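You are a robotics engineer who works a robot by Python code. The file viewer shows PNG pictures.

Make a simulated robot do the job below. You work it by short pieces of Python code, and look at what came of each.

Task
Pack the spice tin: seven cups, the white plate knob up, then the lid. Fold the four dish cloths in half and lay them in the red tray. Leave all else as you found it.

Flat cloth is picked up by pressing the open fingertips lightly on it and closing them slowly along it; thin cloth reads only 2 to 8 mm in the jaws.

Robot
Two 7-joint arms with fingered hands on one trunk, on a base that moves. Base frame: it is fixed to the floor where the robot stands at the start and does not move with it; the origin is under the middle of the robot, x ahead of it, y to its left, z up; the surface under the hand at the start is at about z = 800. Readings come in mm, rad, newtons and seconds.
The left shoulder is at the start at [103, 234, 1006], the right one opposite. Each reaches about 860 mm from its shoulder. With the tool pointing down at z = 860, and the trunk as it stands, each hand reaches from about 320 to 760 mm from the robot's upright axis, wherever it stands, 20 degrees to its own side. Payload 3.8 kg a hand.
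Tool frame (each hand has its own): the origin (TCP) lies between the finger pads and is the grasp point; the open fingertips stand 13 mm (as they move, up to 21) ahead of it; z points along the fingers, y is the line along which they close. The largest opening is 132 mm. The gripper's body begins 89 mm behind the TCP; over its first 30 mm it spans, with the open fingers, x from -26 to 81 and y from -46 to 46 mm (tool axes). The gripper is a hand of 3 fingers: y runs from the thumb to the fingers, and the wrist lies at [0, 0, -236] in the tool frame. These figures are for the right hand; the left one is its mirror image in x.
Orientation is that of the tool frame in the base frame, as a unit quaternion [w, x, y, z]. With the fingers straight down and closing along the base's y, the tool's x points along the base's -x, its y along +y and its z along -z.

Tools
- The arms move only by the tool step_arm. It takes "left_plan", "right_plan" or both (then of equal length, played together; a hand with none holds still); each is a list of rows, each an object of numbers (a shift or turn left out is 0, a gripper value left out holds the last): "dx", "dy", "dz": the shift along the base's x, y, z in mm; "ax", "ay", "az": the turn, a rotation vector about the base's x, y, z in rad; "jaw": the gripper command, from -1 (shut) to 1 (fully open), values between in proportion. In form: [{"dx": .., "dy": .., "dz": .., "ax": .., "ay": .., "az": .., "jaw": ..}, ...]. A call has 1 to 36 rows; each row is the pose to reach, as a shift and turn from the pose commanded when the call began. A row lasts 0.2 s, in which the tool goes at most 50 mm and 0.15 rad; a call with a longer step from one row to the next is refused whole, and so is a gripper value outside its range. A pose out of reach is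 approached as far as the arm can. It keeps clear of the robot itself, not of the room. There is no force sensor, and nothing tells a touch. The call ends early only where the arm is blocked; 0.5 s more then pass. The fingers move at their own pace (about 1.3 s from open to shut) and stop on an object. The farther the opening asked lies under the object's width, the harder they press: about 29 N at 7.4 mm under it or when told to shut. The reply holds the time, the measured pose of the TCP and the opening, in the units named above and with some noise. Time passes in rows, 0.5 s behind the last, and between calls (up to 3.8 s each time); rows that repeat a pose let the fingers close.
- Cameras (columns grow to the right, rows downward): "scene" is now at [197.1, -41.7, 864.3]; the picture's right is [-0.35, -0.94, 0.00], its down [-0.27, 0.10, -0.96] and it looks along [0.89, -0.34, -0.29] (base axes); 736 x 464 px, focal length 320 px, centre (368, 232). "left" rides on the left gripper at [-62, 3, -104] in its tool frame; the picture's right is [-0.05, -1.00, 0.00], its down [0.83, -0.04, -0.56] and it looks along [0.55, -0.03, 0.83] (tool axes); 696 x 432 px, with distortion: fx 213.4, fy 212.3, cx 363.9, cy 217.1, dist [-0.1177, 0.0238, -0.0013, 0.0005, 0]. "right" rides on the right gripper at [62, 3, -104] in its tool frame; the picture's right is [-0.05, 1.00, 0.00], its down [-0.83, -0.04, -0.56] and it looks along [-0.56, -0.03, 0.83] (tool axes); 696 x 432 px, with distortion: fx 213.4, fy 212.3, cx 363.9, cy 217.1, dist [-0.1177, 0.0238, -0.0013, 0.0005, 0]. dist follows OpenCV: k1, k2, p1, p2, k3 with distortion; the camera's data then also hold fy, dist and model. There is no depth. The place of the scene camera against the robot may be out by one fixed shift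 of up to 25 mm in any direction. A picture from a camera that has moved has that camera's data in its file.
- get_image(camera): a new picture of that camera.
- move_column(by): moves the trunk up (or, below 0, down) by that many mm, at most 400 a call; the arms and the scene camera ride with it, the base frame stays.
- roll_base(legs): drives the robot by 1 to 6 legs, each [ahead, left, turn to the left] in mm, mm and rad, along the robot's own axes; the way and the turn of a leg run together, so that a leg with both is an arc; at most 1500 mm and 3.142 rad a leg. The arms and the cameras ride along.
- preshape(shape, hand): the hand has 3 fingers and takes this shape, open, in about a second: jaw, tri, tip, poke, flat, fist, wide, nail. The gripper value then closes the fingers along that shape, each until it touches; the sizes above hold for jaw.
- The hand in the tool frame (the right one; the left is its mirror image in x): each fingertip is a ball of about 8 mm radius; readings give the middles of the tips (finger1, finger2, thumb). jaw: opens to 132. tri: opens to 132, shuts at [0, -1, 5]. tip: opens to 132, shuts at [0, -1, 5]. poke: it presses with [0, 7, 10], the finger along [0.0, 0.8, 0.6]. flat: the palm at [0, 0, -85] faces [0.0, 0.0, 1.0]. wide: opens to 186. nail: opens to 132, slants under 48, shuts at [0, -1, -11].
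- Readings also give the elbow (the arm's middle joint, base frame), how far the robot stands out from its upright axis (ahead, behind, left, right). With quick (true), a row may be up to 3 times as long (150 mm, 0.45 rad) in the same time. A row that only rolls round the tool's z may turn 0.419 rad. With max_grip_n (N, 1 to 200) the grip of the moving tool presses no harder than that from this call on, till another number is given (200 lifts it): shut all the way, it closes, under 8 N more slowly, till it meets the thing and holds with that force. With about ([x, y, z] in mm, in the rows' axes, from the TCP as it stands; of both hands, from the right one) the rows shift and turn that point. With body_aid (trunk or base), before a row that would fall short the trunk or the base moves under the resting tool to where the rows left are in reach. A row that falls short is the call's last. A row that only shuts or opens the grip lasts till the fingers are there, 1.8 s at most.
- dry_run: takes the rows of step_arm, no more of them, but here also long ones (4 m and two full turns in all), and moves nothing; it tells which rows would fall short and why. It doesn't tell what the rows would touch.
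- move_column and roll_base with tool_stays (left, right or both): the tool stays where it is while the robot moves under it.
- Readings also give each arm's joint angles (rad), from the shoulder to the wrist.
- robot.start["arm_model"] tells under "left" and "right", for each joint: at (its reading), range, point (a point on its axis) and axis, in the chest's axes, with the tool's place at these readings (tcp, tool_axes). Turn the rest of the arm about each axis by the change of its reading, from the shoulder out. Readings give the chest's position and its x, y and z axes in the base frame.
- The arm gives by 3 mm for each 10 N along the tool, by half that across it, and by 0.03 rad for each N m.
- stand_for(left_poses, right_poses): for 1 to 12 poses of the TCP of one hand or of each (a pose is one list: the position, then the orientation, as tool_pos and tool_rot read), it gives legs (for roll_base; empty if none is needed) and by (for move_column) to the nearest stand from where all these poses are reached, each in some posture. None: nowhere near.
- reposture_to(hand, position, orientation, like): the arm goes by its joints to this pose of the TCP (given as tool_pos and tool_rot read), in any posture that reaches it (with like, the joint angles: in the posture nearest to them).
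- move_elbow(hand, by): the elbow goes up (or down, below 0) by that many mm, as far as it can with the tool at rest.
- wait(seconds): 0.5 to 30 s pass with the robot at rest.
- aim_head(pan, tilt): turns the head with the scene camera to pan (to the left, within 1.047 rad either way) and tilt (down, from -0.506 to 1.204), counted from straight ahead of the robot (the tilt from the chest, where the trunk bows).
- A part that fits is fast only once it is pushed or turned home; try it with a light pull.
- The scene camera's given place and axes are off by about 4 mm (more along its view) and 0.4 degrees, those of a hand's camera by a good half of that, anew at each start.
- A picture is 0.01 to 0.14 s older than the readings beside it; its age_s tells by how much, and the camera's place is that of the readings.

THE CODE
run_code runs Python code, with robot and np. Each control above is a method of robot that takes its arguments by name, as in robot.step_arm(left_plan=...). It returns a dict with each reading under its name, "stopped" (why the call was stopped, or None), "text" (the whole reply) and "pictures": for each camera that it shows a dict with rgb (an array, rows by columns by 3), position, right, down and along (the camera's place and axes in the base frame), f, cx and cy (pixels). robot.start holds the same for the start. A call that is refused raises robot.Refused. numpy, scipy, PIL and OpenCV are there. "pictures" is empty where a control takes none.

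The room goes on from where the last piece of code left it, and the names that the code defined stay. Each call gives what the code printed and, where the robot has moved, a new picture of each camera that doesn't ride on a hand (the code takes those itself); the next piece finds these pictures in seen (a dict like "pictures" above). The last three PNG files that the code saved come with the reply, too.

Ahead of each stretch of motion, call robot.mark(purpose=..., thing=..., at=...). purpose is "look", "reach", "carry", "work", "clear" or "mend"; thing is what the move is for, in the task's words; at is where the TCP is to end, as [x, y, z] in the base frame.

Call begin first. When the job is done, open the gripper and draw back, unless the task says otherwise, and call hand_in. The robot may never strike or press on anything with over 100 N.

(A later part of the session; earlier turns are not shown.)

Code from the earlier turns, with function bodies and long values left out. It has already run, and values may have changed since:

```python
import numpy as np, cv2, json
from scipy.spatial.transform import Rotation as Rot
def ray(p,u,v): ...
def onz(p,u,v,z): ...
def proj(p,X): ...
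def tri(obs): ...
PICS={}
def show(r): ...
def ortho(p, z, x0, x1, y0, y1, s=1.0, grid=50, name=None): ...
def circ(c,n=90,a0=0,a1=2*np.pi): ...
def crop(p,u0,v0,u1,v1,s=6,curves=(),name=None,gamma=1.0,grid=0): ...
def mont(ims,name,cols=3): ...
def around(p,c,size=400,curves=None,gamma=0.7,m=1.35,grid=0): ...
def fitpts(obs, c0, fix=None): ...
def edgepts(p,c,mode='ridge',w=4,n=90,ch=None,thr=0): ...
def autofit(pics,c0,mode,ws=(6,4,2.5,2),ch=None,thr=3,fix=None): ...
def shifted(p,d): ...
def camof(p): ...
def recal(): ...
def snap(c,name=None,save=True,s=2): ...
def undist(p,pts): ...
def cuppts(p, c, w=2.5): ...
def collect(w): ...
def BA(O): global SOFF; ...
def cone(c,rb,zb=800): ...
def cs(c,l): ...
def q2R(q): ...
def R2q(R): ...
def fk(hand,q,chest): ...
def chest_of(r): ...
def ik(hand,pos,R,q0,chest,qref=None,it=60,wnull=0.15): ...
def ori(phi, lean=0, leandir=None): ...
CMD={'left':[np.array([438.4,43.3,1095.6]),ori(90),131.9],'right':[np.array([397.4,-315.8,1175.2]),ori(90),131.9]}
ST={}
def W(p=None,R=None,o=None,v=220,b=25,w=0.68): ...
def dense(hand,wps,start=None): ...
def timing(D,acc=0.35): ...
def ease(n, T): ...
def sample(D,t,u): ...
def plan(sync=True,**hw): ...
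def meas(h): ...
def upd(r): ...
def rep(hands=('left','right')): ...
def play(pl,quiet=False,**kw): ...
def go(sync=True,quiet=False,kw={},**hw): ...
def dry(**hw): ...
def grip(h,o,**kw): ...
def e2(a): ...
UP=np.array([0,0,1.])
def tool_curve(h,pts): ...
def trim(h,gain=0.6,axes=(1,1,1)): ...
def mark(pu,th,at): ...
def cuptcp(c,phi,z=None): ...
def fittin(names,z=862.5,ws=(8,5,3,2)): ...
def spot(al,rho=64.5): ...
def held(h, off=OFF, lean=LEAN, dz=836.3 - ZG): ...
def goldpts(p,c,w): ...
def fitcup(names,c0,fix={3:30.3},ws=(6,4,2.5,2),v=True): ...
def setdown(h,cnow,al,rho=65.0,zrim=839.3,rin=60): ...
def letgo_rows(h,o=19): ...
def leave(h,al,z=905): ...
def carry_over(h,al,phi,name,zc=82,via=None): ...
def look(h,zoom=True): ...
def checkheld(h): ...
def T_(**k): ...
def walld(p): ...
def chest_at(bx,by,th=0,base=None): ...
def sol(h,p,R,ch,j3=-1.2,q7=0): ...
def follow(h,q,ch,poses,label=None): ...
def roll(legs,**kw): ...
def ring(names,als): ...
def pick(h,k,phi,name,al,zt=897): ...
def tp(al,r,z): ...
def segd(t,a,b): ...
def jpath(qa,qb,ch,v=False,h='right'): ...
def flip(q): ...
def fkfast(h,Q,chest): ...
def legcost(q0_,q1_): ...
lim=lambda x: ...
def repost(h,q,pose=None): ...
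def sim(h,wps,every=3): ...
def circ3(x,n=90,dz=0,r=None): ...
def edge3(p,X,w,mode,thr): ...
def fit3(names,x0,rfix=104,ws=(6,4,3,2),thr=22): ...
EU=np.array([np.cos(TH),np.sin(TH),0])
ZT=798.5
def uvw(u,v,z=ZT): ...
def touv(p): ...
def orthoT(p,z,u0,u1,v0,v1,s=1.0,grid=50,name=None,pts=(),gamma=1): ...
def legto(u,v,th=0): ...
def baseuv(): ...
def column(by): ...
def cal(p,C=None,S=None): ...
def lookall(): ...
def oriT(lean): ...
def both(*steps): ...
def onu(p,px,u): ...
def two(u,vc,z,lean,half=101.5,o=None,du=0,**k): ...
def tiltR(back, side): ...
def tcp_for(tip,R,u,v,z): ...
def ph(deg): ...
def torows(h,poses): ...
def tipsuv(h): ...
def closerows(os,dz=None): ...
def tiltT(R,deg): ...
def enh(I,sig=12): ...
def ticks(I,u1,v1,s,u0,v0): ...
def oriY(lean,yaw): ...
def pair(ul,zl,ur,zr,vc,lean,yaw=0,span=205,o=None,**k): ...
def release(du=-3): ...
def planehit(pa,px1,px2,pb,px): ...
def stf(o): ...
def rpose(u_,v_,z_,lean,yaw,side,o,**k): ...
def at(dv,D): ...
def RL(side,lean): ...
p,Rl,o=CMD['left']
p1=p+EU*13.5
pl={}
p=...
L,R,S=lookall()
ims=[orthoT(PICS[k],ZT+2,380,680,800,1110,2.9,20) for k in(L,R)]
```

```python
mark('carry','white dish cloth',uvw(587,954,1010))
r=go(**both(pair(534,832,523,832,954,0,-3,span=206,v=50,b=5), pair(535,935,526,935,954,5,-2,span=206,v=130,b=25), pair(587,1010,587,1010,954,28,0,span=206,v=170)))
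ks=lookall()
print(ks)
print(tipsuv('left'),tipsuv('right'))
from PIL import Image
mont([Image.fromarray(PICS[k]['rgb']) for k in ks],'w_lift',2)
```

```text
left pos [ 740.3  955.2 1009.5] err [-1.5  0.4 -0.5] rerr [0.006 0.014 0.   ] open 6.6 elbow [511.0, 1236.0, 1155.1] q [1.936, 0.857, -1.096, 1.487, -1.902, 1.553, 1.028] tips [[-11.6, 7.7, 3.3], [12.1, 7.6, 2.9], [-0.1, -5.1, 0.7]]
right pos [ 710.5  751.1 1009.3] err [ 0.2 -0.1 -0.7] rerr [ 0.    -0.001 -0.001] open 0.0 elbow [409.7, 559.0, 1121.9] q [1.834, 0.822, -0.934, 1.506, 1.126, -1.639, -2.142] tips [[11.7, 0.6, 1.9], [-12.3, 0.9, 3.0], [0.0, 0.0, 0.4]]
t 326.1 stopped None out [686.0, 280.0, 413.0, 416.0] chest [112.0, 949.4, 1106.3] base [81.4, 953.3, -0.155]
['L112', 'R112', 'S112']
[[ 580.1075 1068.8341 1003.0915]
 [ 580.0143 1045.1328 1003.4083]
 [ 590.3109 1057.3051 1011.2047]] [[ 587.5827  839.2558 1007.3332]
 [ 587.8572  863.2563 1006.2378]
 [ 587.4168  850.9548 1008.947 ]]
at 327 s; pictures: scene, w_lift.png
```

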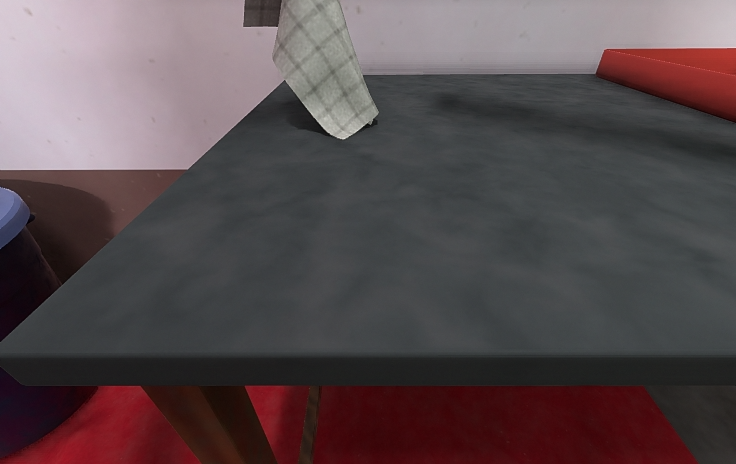

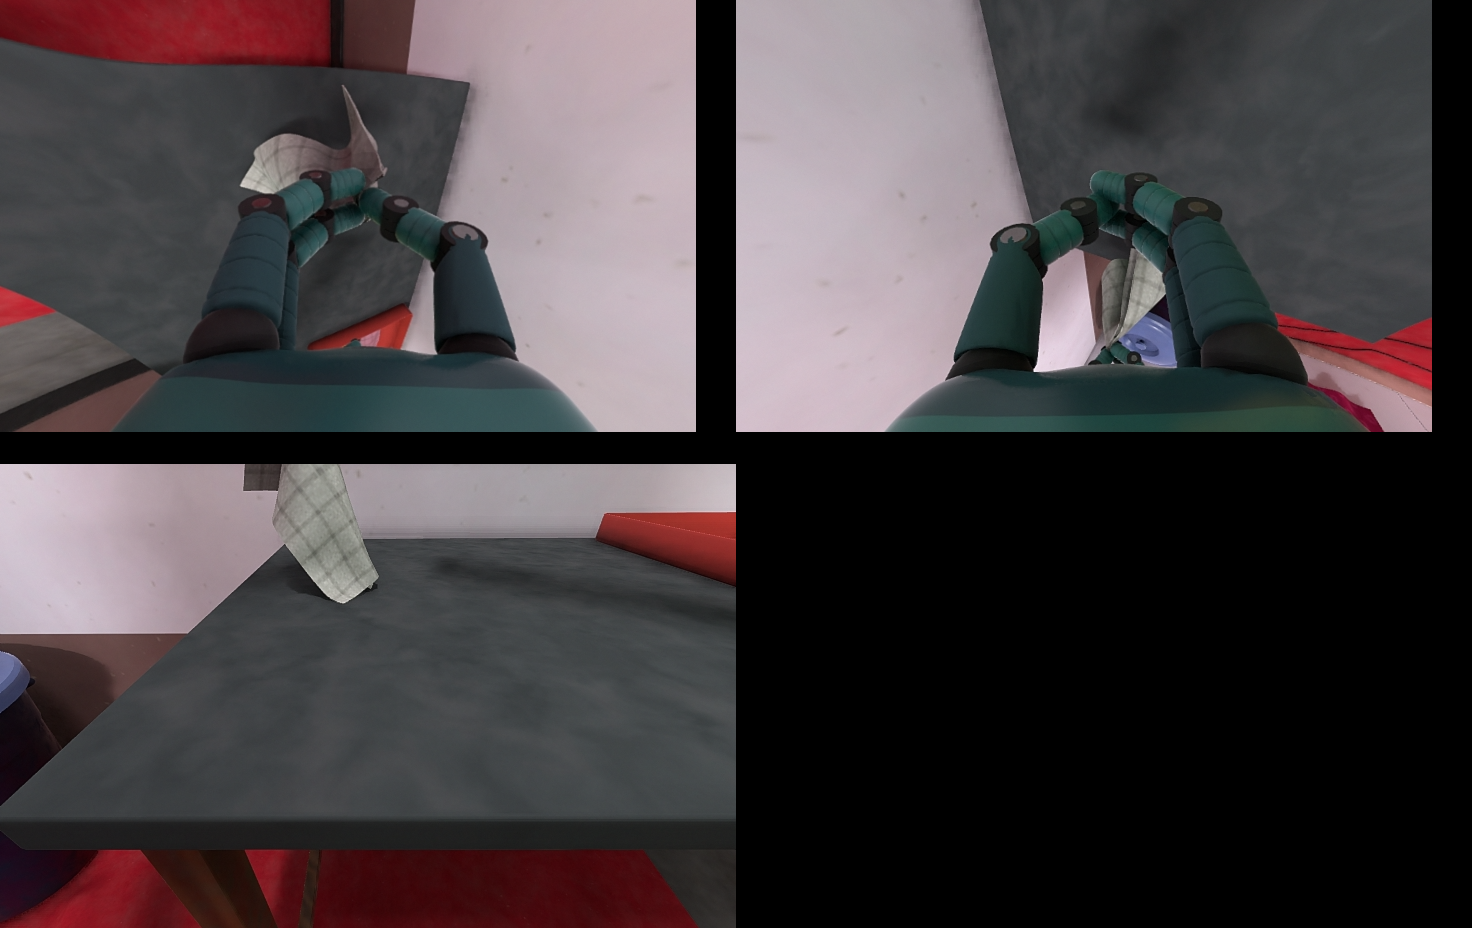

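```python
a=crop(PICS['S112'],220,0,420,160,5,name='a',grid=20)
b=crop(PICS['L112'],220,70,420,230,5,name='b',grid=20)
c=crop(PICS['R112'],320,200,480,380,5,name='c',grid=20)
```

```text
at 327 s; pictures: a.png, b.png, c.png
```

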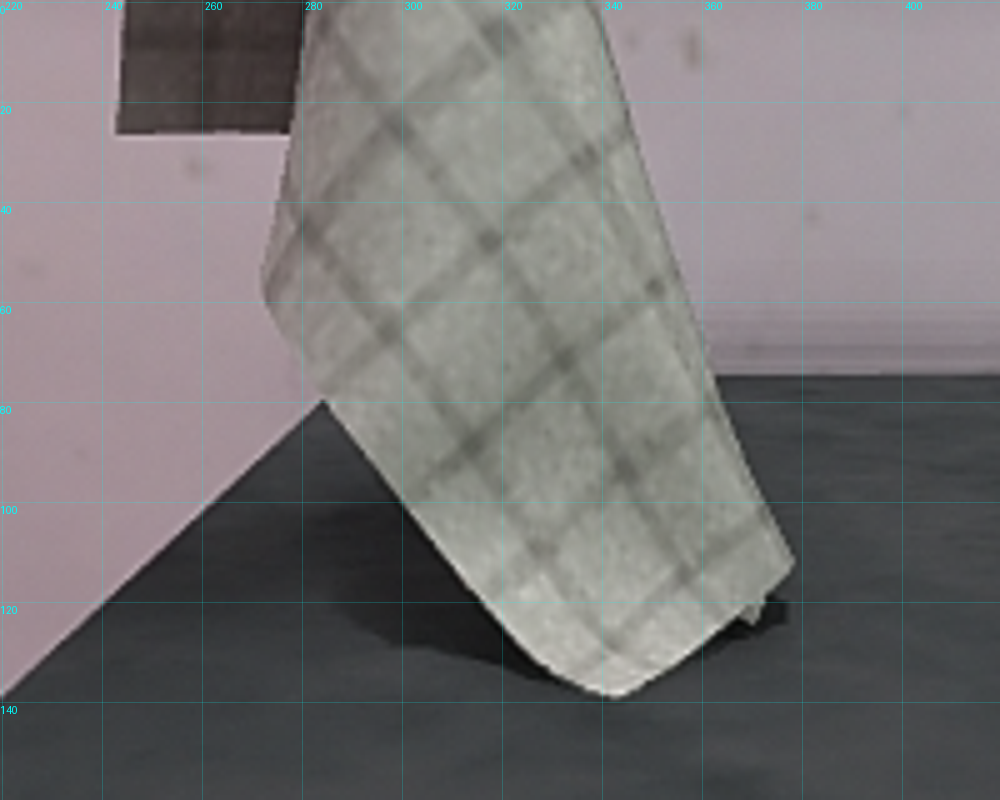

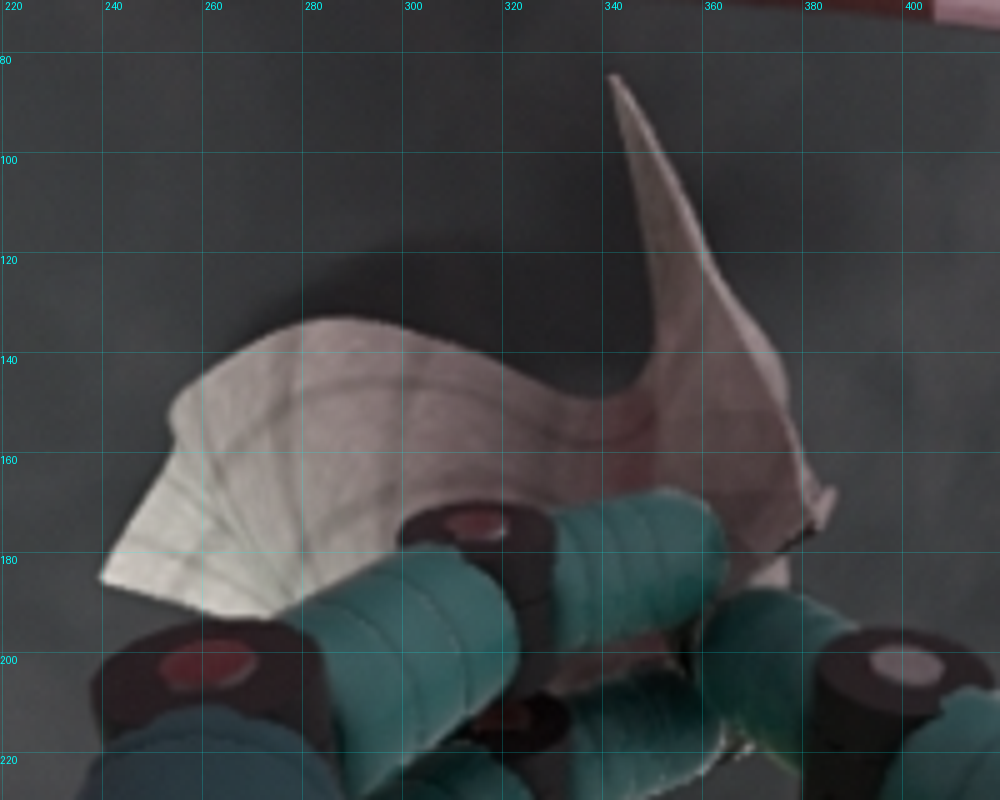

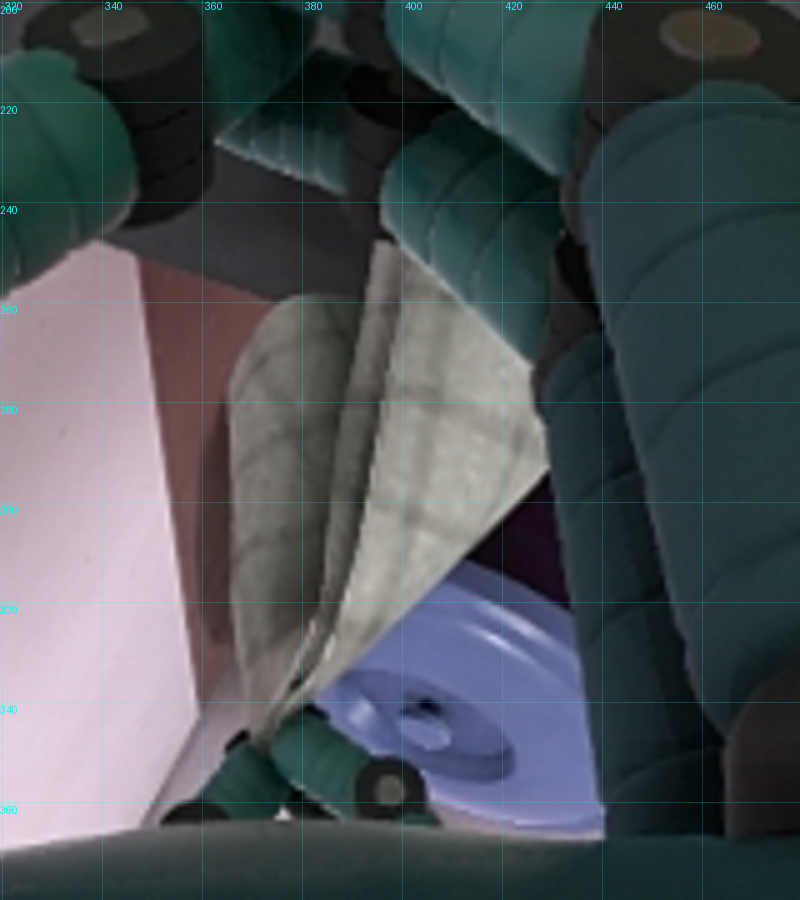

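```python
S=PICS['S112'];L=PICS['L112'];Rr=PICS['R112']
def U(p): return np.r_[touv(p),p[2]].round(0)
for n,(x,y) in dict(nearR=(342,139),farR=(371,124),e0=(0,355),e1=(284,80),e2=(150,208),nearedge=(325,131)).items(): print(n,U(onz(S,x,y,799)))
print('L nearR',U(onz(L,240,186,800)), U(onz(L,254,152,805)))
print('L edge',U(onz(L,468,83,799)),U(onz(L,200,66,799)))
for a_,b_ in [((342,139),(240,186)),((243,26),(342,85)),((272,57),(290,133))]:
    print(tri([(S,*a_),(L,*b_)]))
```

```text
nearR [502. 993. 799.]
farR [556. 960. 799.]
e0 [ 233. 1125.  799.]
e1 [ 835. 1128.  799.]
e2 [ 355. 1127.  799.]
nearedge [ 530. 1015.  799.]
L nearR [504. 993. 800.] [ 531. 1039.  805.]
L edge [ 899. 1135.  799.] [ 494. 1135.  799.]
(array([649.7978, 904.249 , 798.4722]), [0.175386285149602, 0.1753862851496977])
(array([ 777.8243, 1009.539 ,  899.8469]), [0.7492941260766649, 0.7492941260765881])
(array([725.9542, 973.7999, 872.4086]), [1.001710256250668, 1.001710256250779])
at 327 s; pictures: none, as the robot has not moved
```

```python
ims=[crop(PICS[k],260,110,460,270,3,name='t') for k in ('L110','R110','L111','R111')]
mont(ims,'m1',2)
mont([Image.fromarray(PICS[k]['rgb']) for k in ('S109','S110','S111','R109')],'m2',2)
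```

```text
at 327 s; pictures: t.png, m1.png, m2.png
```

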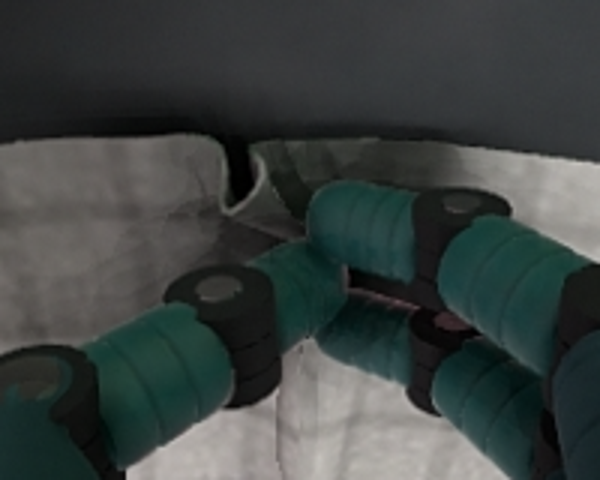

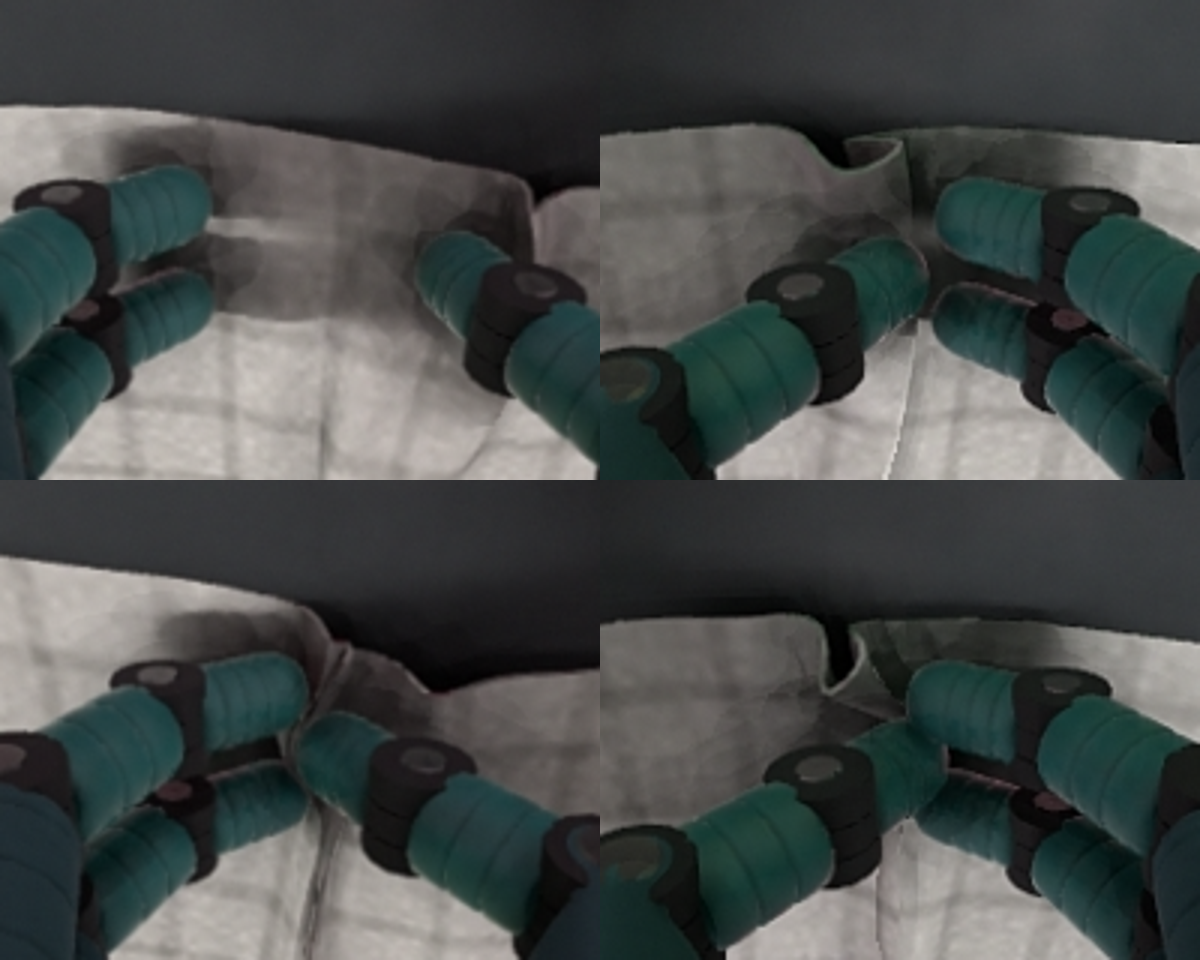

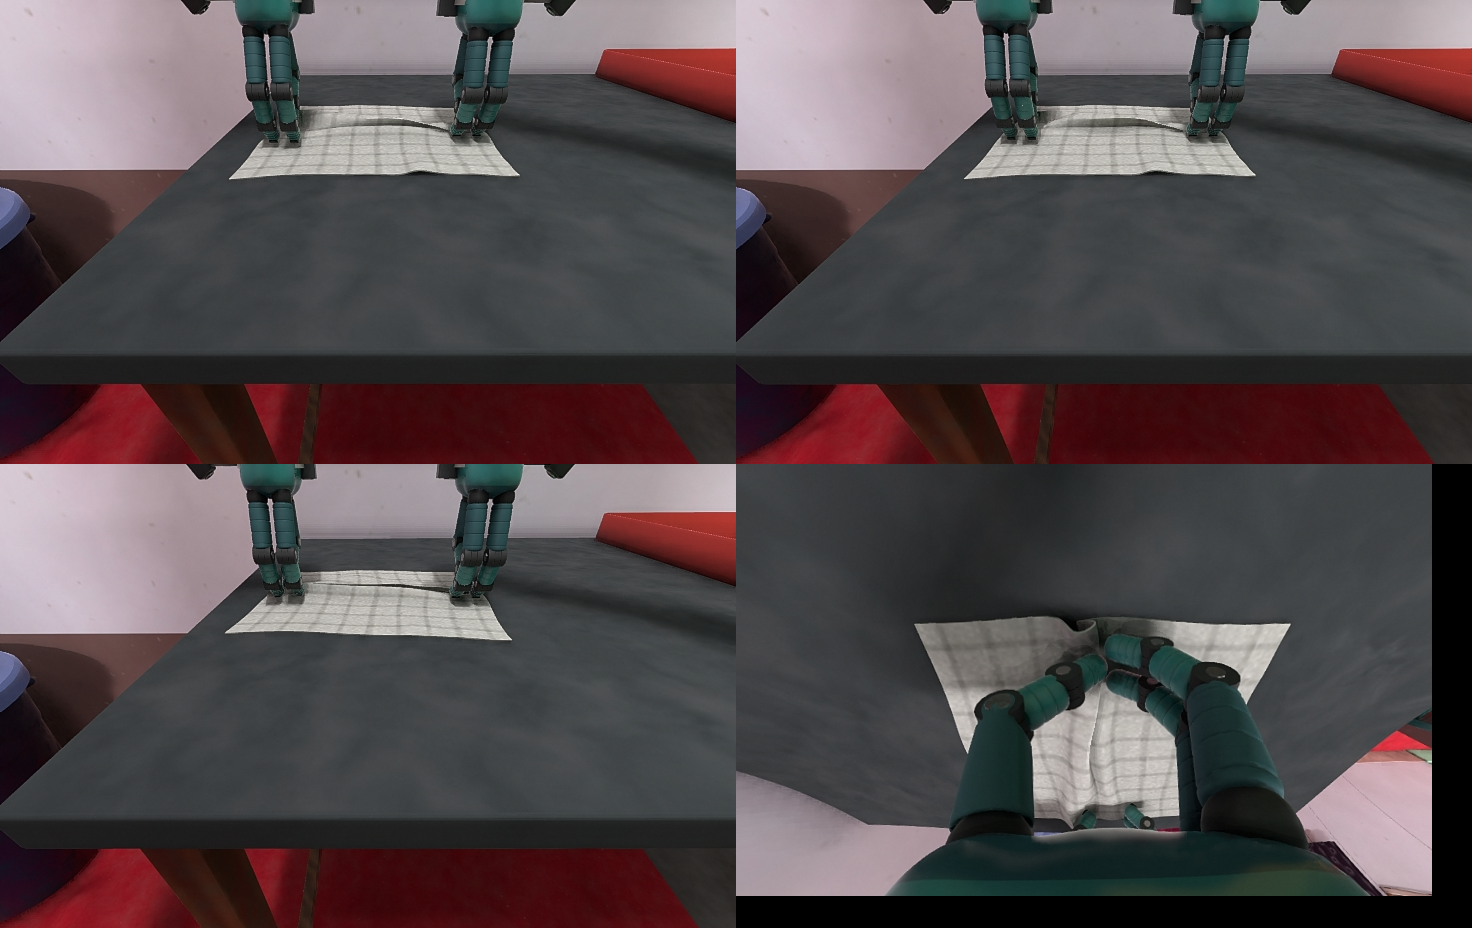

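```python
Lw=[W(uvw(575,1030,1068),RL(10,26),v=120,b=30),W(uvw(525,830,1068),RL(25,15),v=150)]
Rw=[W(uvw(520,650,990),oriY(12,0),70,v=200)]
dry(left=Lw,right=Rw)
pl=plan(left=Lw,right=Rw)
for a,b in zip(pl['left'],pl['right']): print(U(a[0]),U(b[0]))
```

```text
11 rows: every row is in reach
[ 585. 1051. 1022.] [ 583.  839. 1009.]
[ 580. 1042. 1042.] [ 576.  819. 1007.]
[ 576. 1029. 1059.] [ 570.  799. 1005.]
[ 569. 1005. 1068.] [ 563.  779. 1003.]
[ 562.  978. 1068.] [ 556.  759. 1001.]
[ 555.  951. 1068.] [550. 740. 999.]
[ 549.  924. 1068.] [543. 720. 997.]
[ 542.  897. 1068.] [537. 700. 995.]
[ 535.  870. 1068.] [530. 680. 993.]
[ 528.  843. 1068.] [523. 660. 991.]
[ 525.  830. 1068.] [520. 650. 990.]
at 327 s; pictures: scene
```

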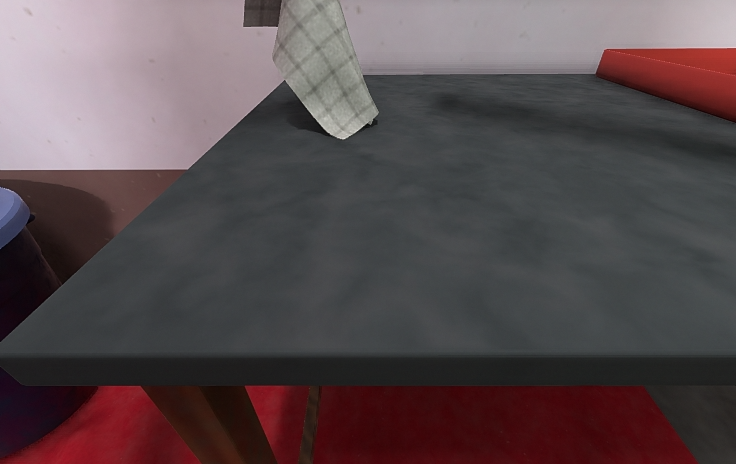

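```python
mark('mend','white dish cloth',uvw(525,830,1068))
r=go(left=Lw,right=Rw)
ks=lookall(); print(ks)
mont([Image.fromarray(PICS[k]['rgb']) for k in ks],'m2',2)
```

```text
left pos [ 646.   741.8 1069.2] err [0.2 1.9 1.2] rerr [ 0.003  0.015 -0.006] open 6.5 elbow [506.0, 1105.9, 1169.7] q [2.077, 0.475, -0.956, 1.171, -1.651, 1.457, 1.208] tips [[-11.6, 7.7, 3.3], [11.6, 7.2, 4.0], [-0.1, -5.1, 0.7]]
right pos [611.3 563.2 990.8] err [-2.   0.4  0.8] rerr [ 0.002 -0.002  0.007] open 68.9 elbow [305.6, 445.4, 1126.6] q [1.628, 1.267, -0.801, 1.587, 1.473, -1.724, -2.466] tips [[12.2, 43.4, 5.2], [-11.9, 41.8, 6.0], [0.2, -44.0, 4.0]]
t 329.9 stopped None out [648.0, 280.0, 304.0, 542.0] chest [112.2, 949.4, 1105.4] base [81.4, 953.3, -0.155]
['L113', 'R113', 'S113']
at 332 s; pictures: scene, m2.png
```

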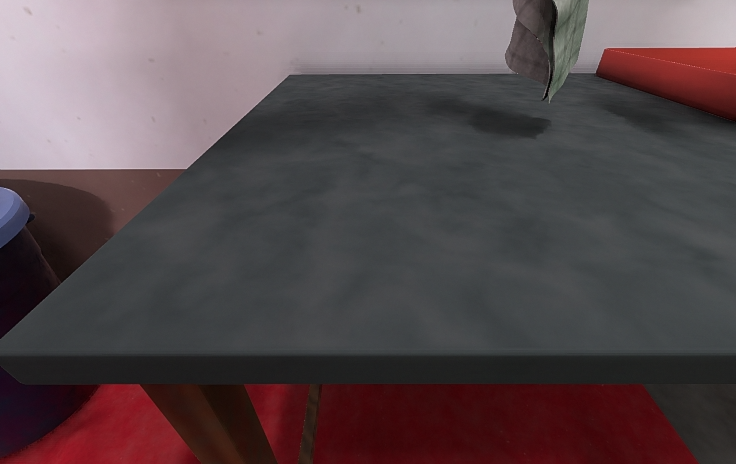

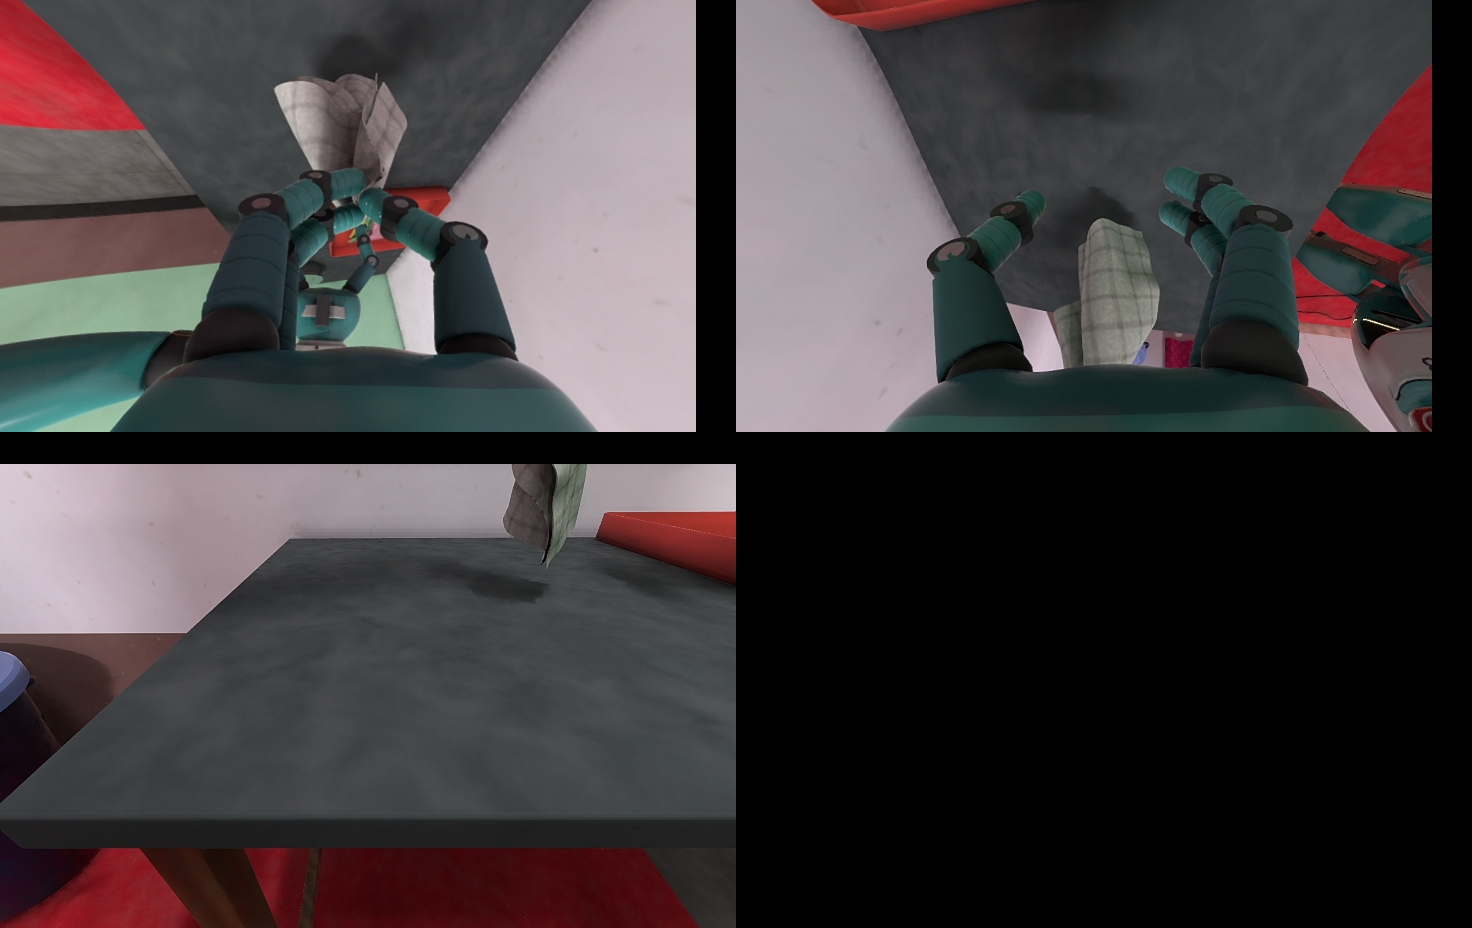

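```python
ks=lookall(); print(ks)
a=crop(PICS[ks[2]],480,0,620,120,7,name='a',grid=20)
b=crop(PICS[ks[0]],260,60,430,220,5,name='b',grid=20)
c=crop(PICS[ks[1]],300,200,450,380,5,name='c',grid=20)
```

```text
['L114', 'R114', 'S114']
at 332 s; pictures: a.png, b.png, c.png
```

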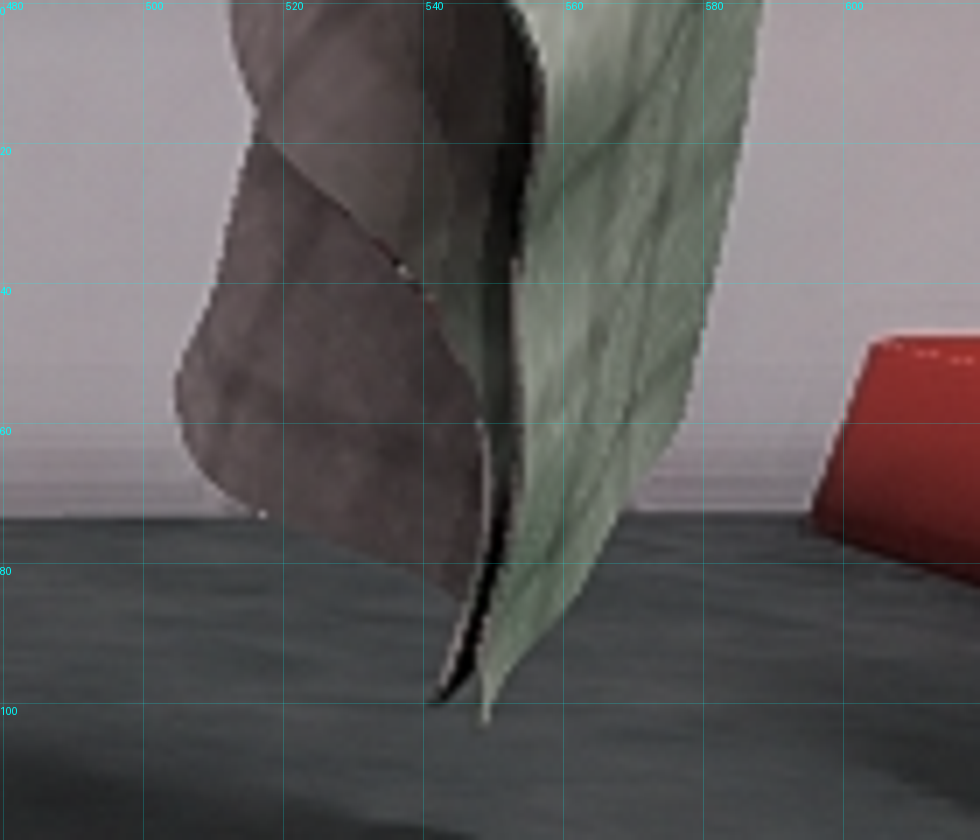

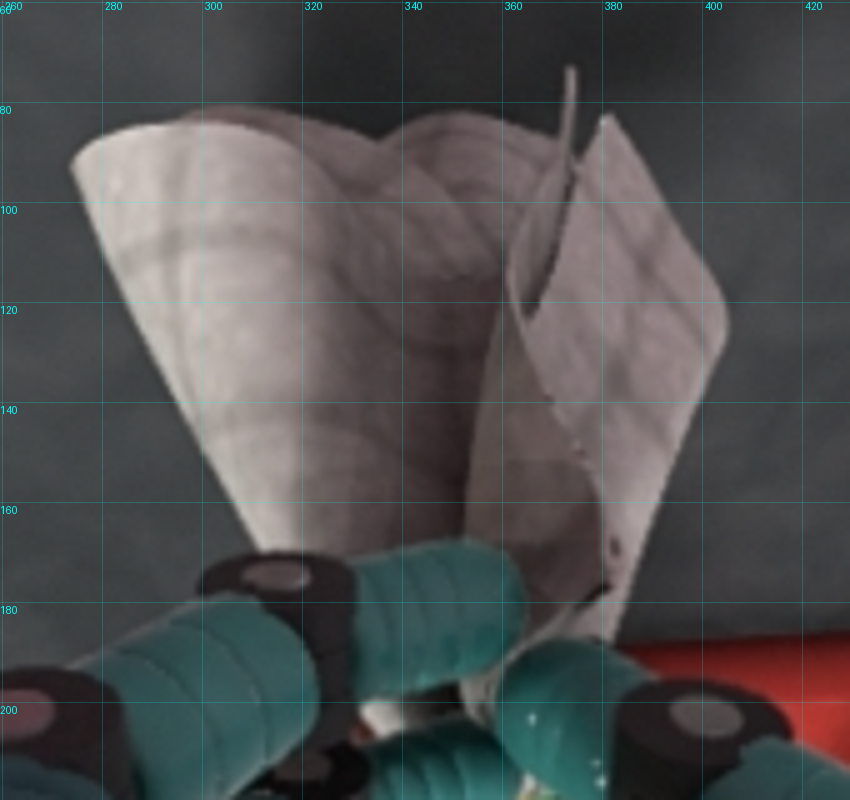

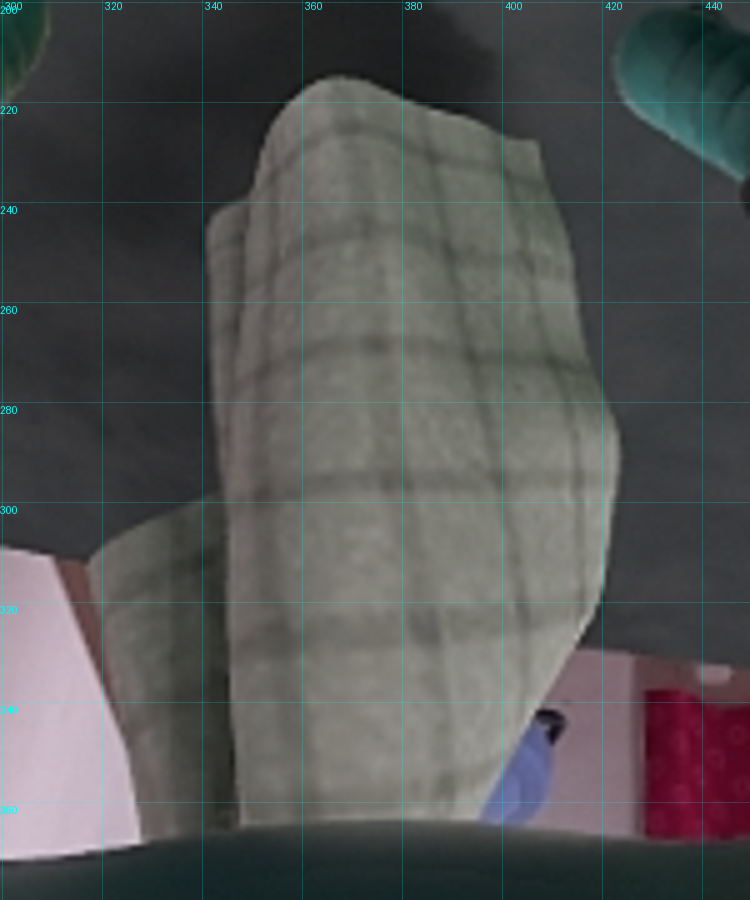

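```python
print(robot.start['arm_model']['left'].keys() if isinstance(robot.start['arm_model']['left'],dict) else '')
am=robot.start['arm_model']['left']
print([j['range'] for j in am['joints']] if 'joints' in am else am)
S=PICS['S114']; print(U(np.array(S['position'])))
```

```text
dict_keys(['at', 'range', 'point', 'axis', 'slides', 'tcp', 'tool_axes'])
{'at': [2.08637, 0.8121, -0.89867, 1.88897, -1.37148, 1.94482, 0.02182], 'range': [[-1.15192, 2.96706], [-0.40143, 2.56563], [-2.56563, 2.56563], [0.03491, 2.51327], [-2.86234, 2.86234], [-2.00713, 2.00713], [-3.00197, 3.00197]], 'point': [[20.0, 173.9, 0.0], [37.7, 233.9, 29.1], [111.1, 266.9, 82.8], [283.1, 318.2, 222.8], [284.4, 231.1, 271.4], [241.6, 42.8, 331.7], [271.1, 42.8, 285.3]], 'axis': [[0.0, -0.9553, -0.2955], [-0.493, -0.2571, 0.8312], [-0.7585, -0.3411, -0.5553], [0.6512, -0.3618, -0.6671], [0.2119, 0.9308, -0.2979], [0.8432, -0.02, 0.5372], [-0.5373, -0.0003, 0.8434]], 'slides': [False, False, False, False, False, False, False], 'tcp': [368.5, 42.8, 132.3], 'tool_axes': [[-0.8434, -0.0018, -0.5373], [-0.0017, 1.0, -0.0007], [0.5373, 0.0003, -0.8434]]}
[150. 964. 923.]
at 332 s; pictures: none, as the robot has not moved
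```

```python
print([k for k in ST.keys()])
def RS(side,lean,yaw=0): return Rot.from_rotvec([0,0,np.radians(yaw)])*RL(side,lean)
for (u,v,z,s,l) in [(520,1060,1075,-45,20),(500,1060,1075,-45,5),(520,1120,1075,-45,10),(480,1100,1075,-55,5),(520,1000,1075,-40,15)]:
    print((u,v,z,s,l),end=' ')
    dry(left=[W(uvw(u,v,z),RL(s,l),v=150)],right=[W(uvw(u+10,v-105,z-175),RL(-50,5),v=150)])
```

```text
['stopped', 'text', 'clock', 'left_tool_pos', 'left_tool_rot', 'left_opening', 'left_shape', 'left_fingertips', 'left_joint angles', 'left_elbow', 'right_tool_pos', 'right_tool_rot', 'right_opening', 'right_shape', 'right_fingertips', 'right_joint angles', 'right_elbow', 'trunk travel left (down, up)', 'robot x, y, heading', 'stands out', 'chest position', 'chest axes', 'head pan, tilt', "left joints allow a turn about the tool's z of", "right joints allow a turn about the tool's z of", 'left hand out of reach, approached as far as the arm can']
(520, 1060, 1075, -45, 20) 12 rows: every row is in reach
(500, 1060, 1075, -45, 5) 12 rows: every row is in reach
(520, 1120, 1075, -45, 10) 14 rows: every row is in reach
(480, 1100, 1075, -55, 5) 13 rows: every row is in reach
(520, 1000, 1075, -40, 15) 10 rows: every row is in reach
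at 332 s; pictures: scene
```

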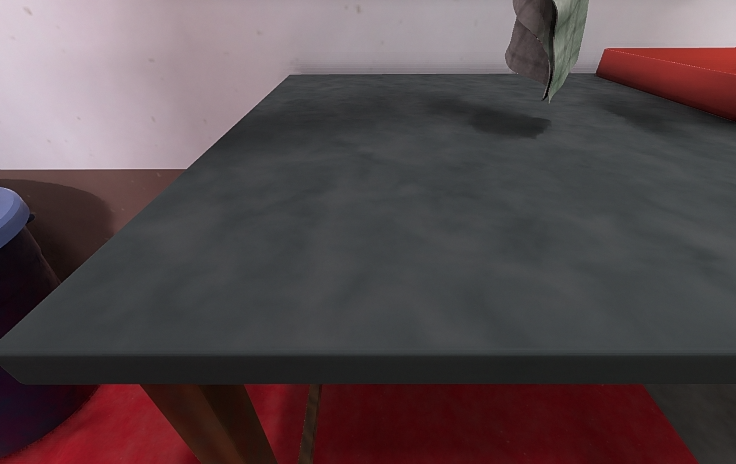

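```python
mark('mend','white dish cloth',uvw(505,830,985))
Lw=[W(uvw(500,1040,1080),RL(-50,5),v=150)]
Rw=[W(uvw(505,830,985),RL(-50,5),56,v=150)]
dry(left=Lw,right=Rw)
r=go(left=Lw,right=Rw)
r=robot.aim_head(pan=0,tilt=0.25); upd(r)
ks=lookall(); print(ks)
mont([Image.fromarray(PICS[k]['rgb']) for k in ks],'m2',2)
```

```text
11 rows: every row is in reach
left pos [ 652.7  951.5 1080.2] err [-0.5  0.2  0.2] rerr [0.001 0.013 0.008] open 6.5 elbow [443.3, 1022.3, 1260.9] q [2.517, 0.271, -2.032, 0.878, -1.314, 2.009, 0.763] tips [[-11.6, 7.7, 3.3], [12.6, 6.9, 3.5], [-0.1, -5.1, 0.7]]
right pos [625.3 742.8 985.8] err [-0.7 -0.2  0.8] rerr [ 0.     0.005 -0.002] open 56.3 elbow [318.5, 457.6, 1042.3] q [1.333, 1.079, -0.538, 1.566, 1.941, -1.29, -2.426] tips [[12.1, 35.9, 4.7], [-12.1, 37.8, 5.6], [-0.5, -36.6, 3.8]]
t 334.7 stopped None out [638.0, 280.0, 307.0, 532.0] chest [111.8, 948.2, 1106.6] base [81.4, 953.3, -0.155]
['L115', 'R115', 'S115']
at 339 s; pictures: scene, m2.png
```

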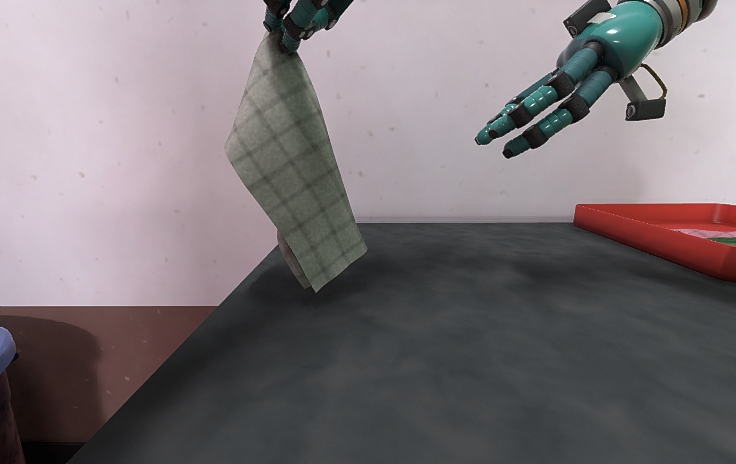

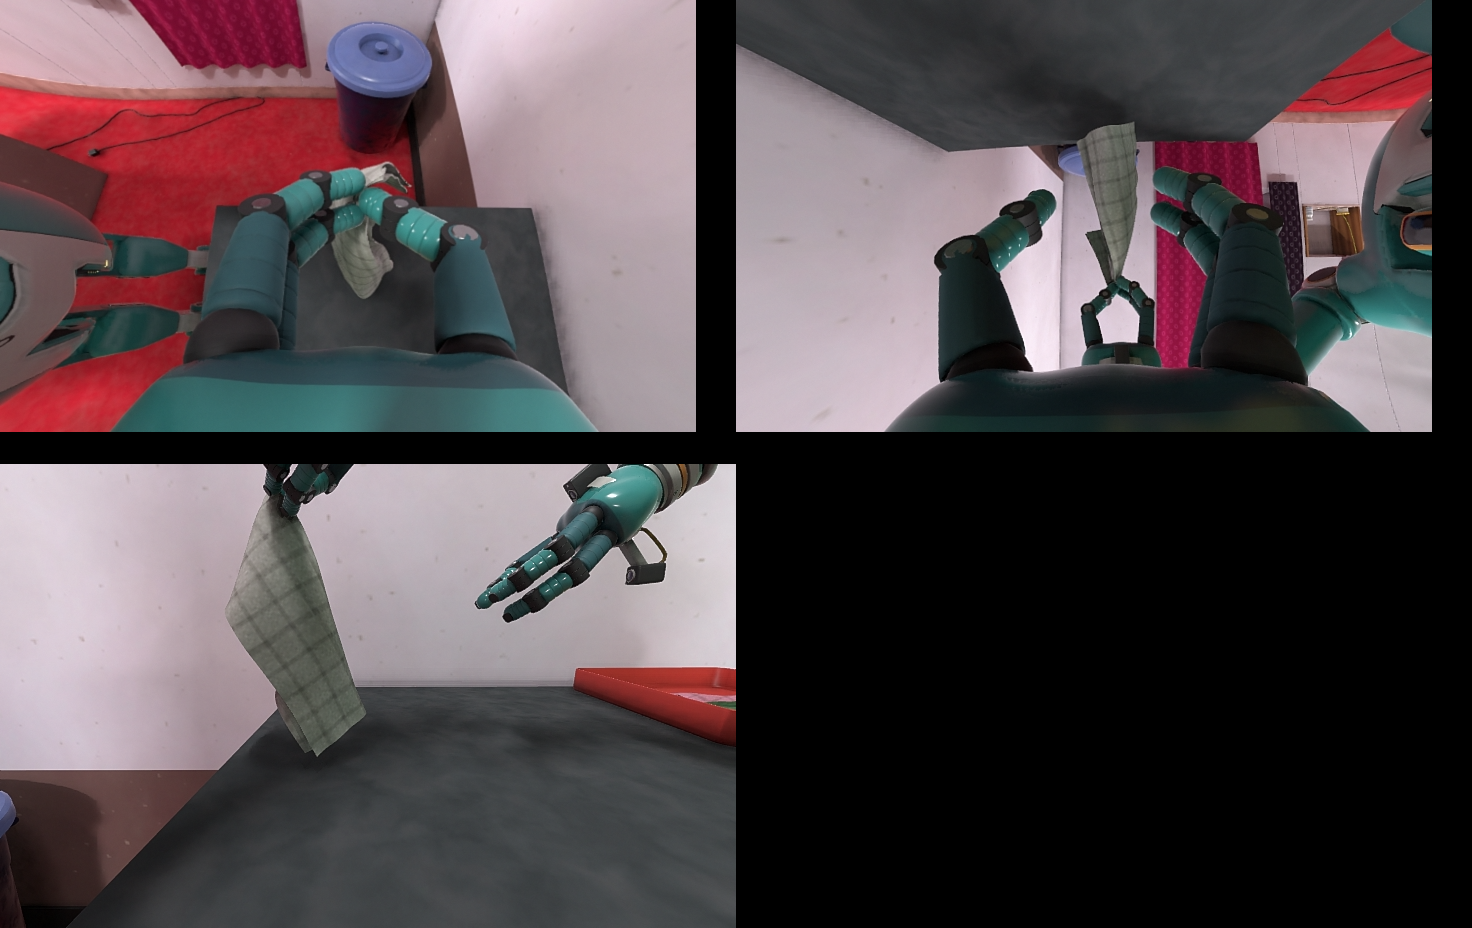

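```python
ks=lookall(); print(ks)
a=crop(PICS[ks[2]],210,120,400,310,5,name='a',grid=20,gamma=0.7)
b=crop(PICS[ks[0]],310,150,430,310,6,name='b',grid=20,gamma=0.7)
c=crop(PICS[ks[1]],310,105,440,300,5,name='c',grid=20,gamma=0.7)
```

```text
['L116', 'R116', 'S116']
at 339 s; pictures: a.png, b.png, c.png
```

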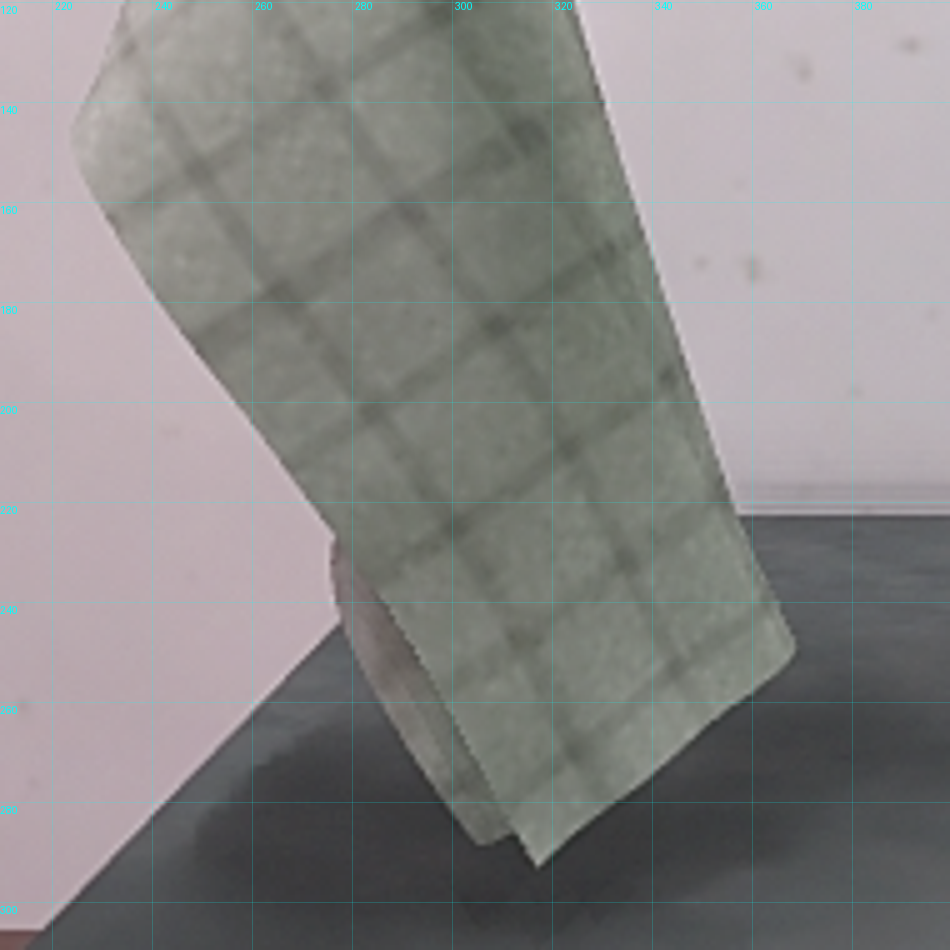

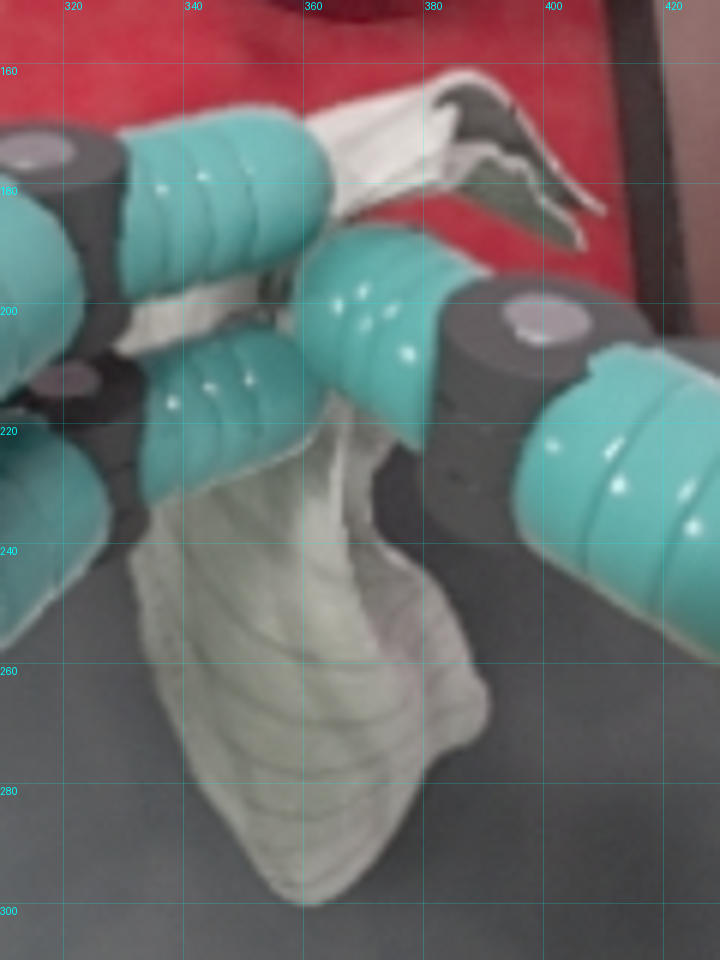

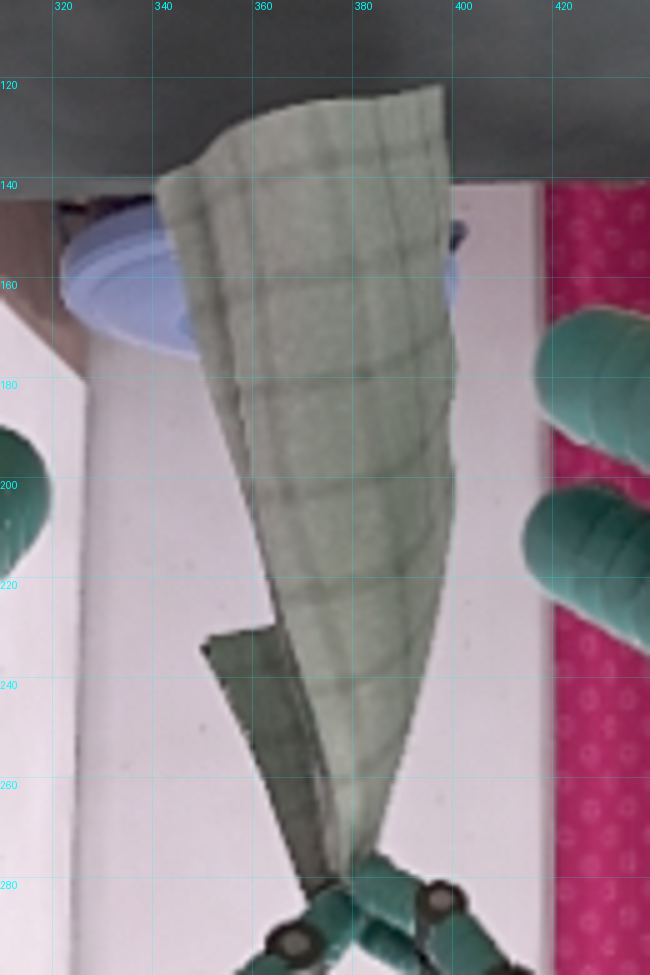

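```python
L,Rr,S=[PICS[k] for k in ('L116','R116','S116')]
def T(*obs):
    X,e=tri(obs); return U(X),np.round(e,1)
print('near corner',T((S,317,292.5),(Rr,398,122)))
for xr,yr in [(375,124.5),(368,125.5),(362,127.5),(357,130.5)]:
    print('bulge',xr,T((S,368.3,250),(Rr,xr,yr)),T((L,360,300),(Rr,xr,yr)))
print('fold',T((L,390,268),(Rr,341,141)),T((L,388,272),(Rr,341,141)))
print('notch',T((L,381,276),(Rr,349,137)))
print('left corners',T((L,410,185),(Rr,349.5,234)),T((L,407,191),(Rr,349.5,234)))
for k in ('S100','S101','S102','S103','S104','S105','S106','S107','S108'):
    if k in PICS: print(k,end=' ')
ims=[Image.fromarray(PICS[k]['rgb']) for k in ('R105','R106','R107','R108','L105','L106')]
mont(ims,'m2',2)
```

```text
near corner (array([ 472., 1019.,  821.]), array([0.3, 0.3]))
bulge 375 (array([505., 964., 857.]), array([0.5, 0.5])) (array([507., 967., 854.]), array([2.1, 2.1]))
bulge 368 (array([514., 965., 856.]), array([1.2, 1.2])) (array([512., 967., 855.]), array([2.5, 2.5]))
bulge 362 (array([521., 966., 855.]), array([3.3, 3.3])) (array([516., 967., 858.]), array([6.5, 6.5]))
bulge 357 (array([527., 967., 856.]), array([5.9, 5.9])) (array([519., 967., 862.]), array([9.8, 9.8]))
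fold (array([ 559., 1015.,  852.]), array([0.9, 0.9])) (array([ 556., 1008.,  855.]), array([2.2, 2.2]))
notch (array([ 544., 1003.,  852.]), array([1.1, 1.1]))
left corners (array([ 556., 1094.,  992.]), array([0.9, 0.9])) (array([ 554., 1087.,  992.]), array([2.2, 2.2]))
S100 S101 S102 S103 S104 S105 S106 S107 S108
at 339 s; pictures: m2.png
```

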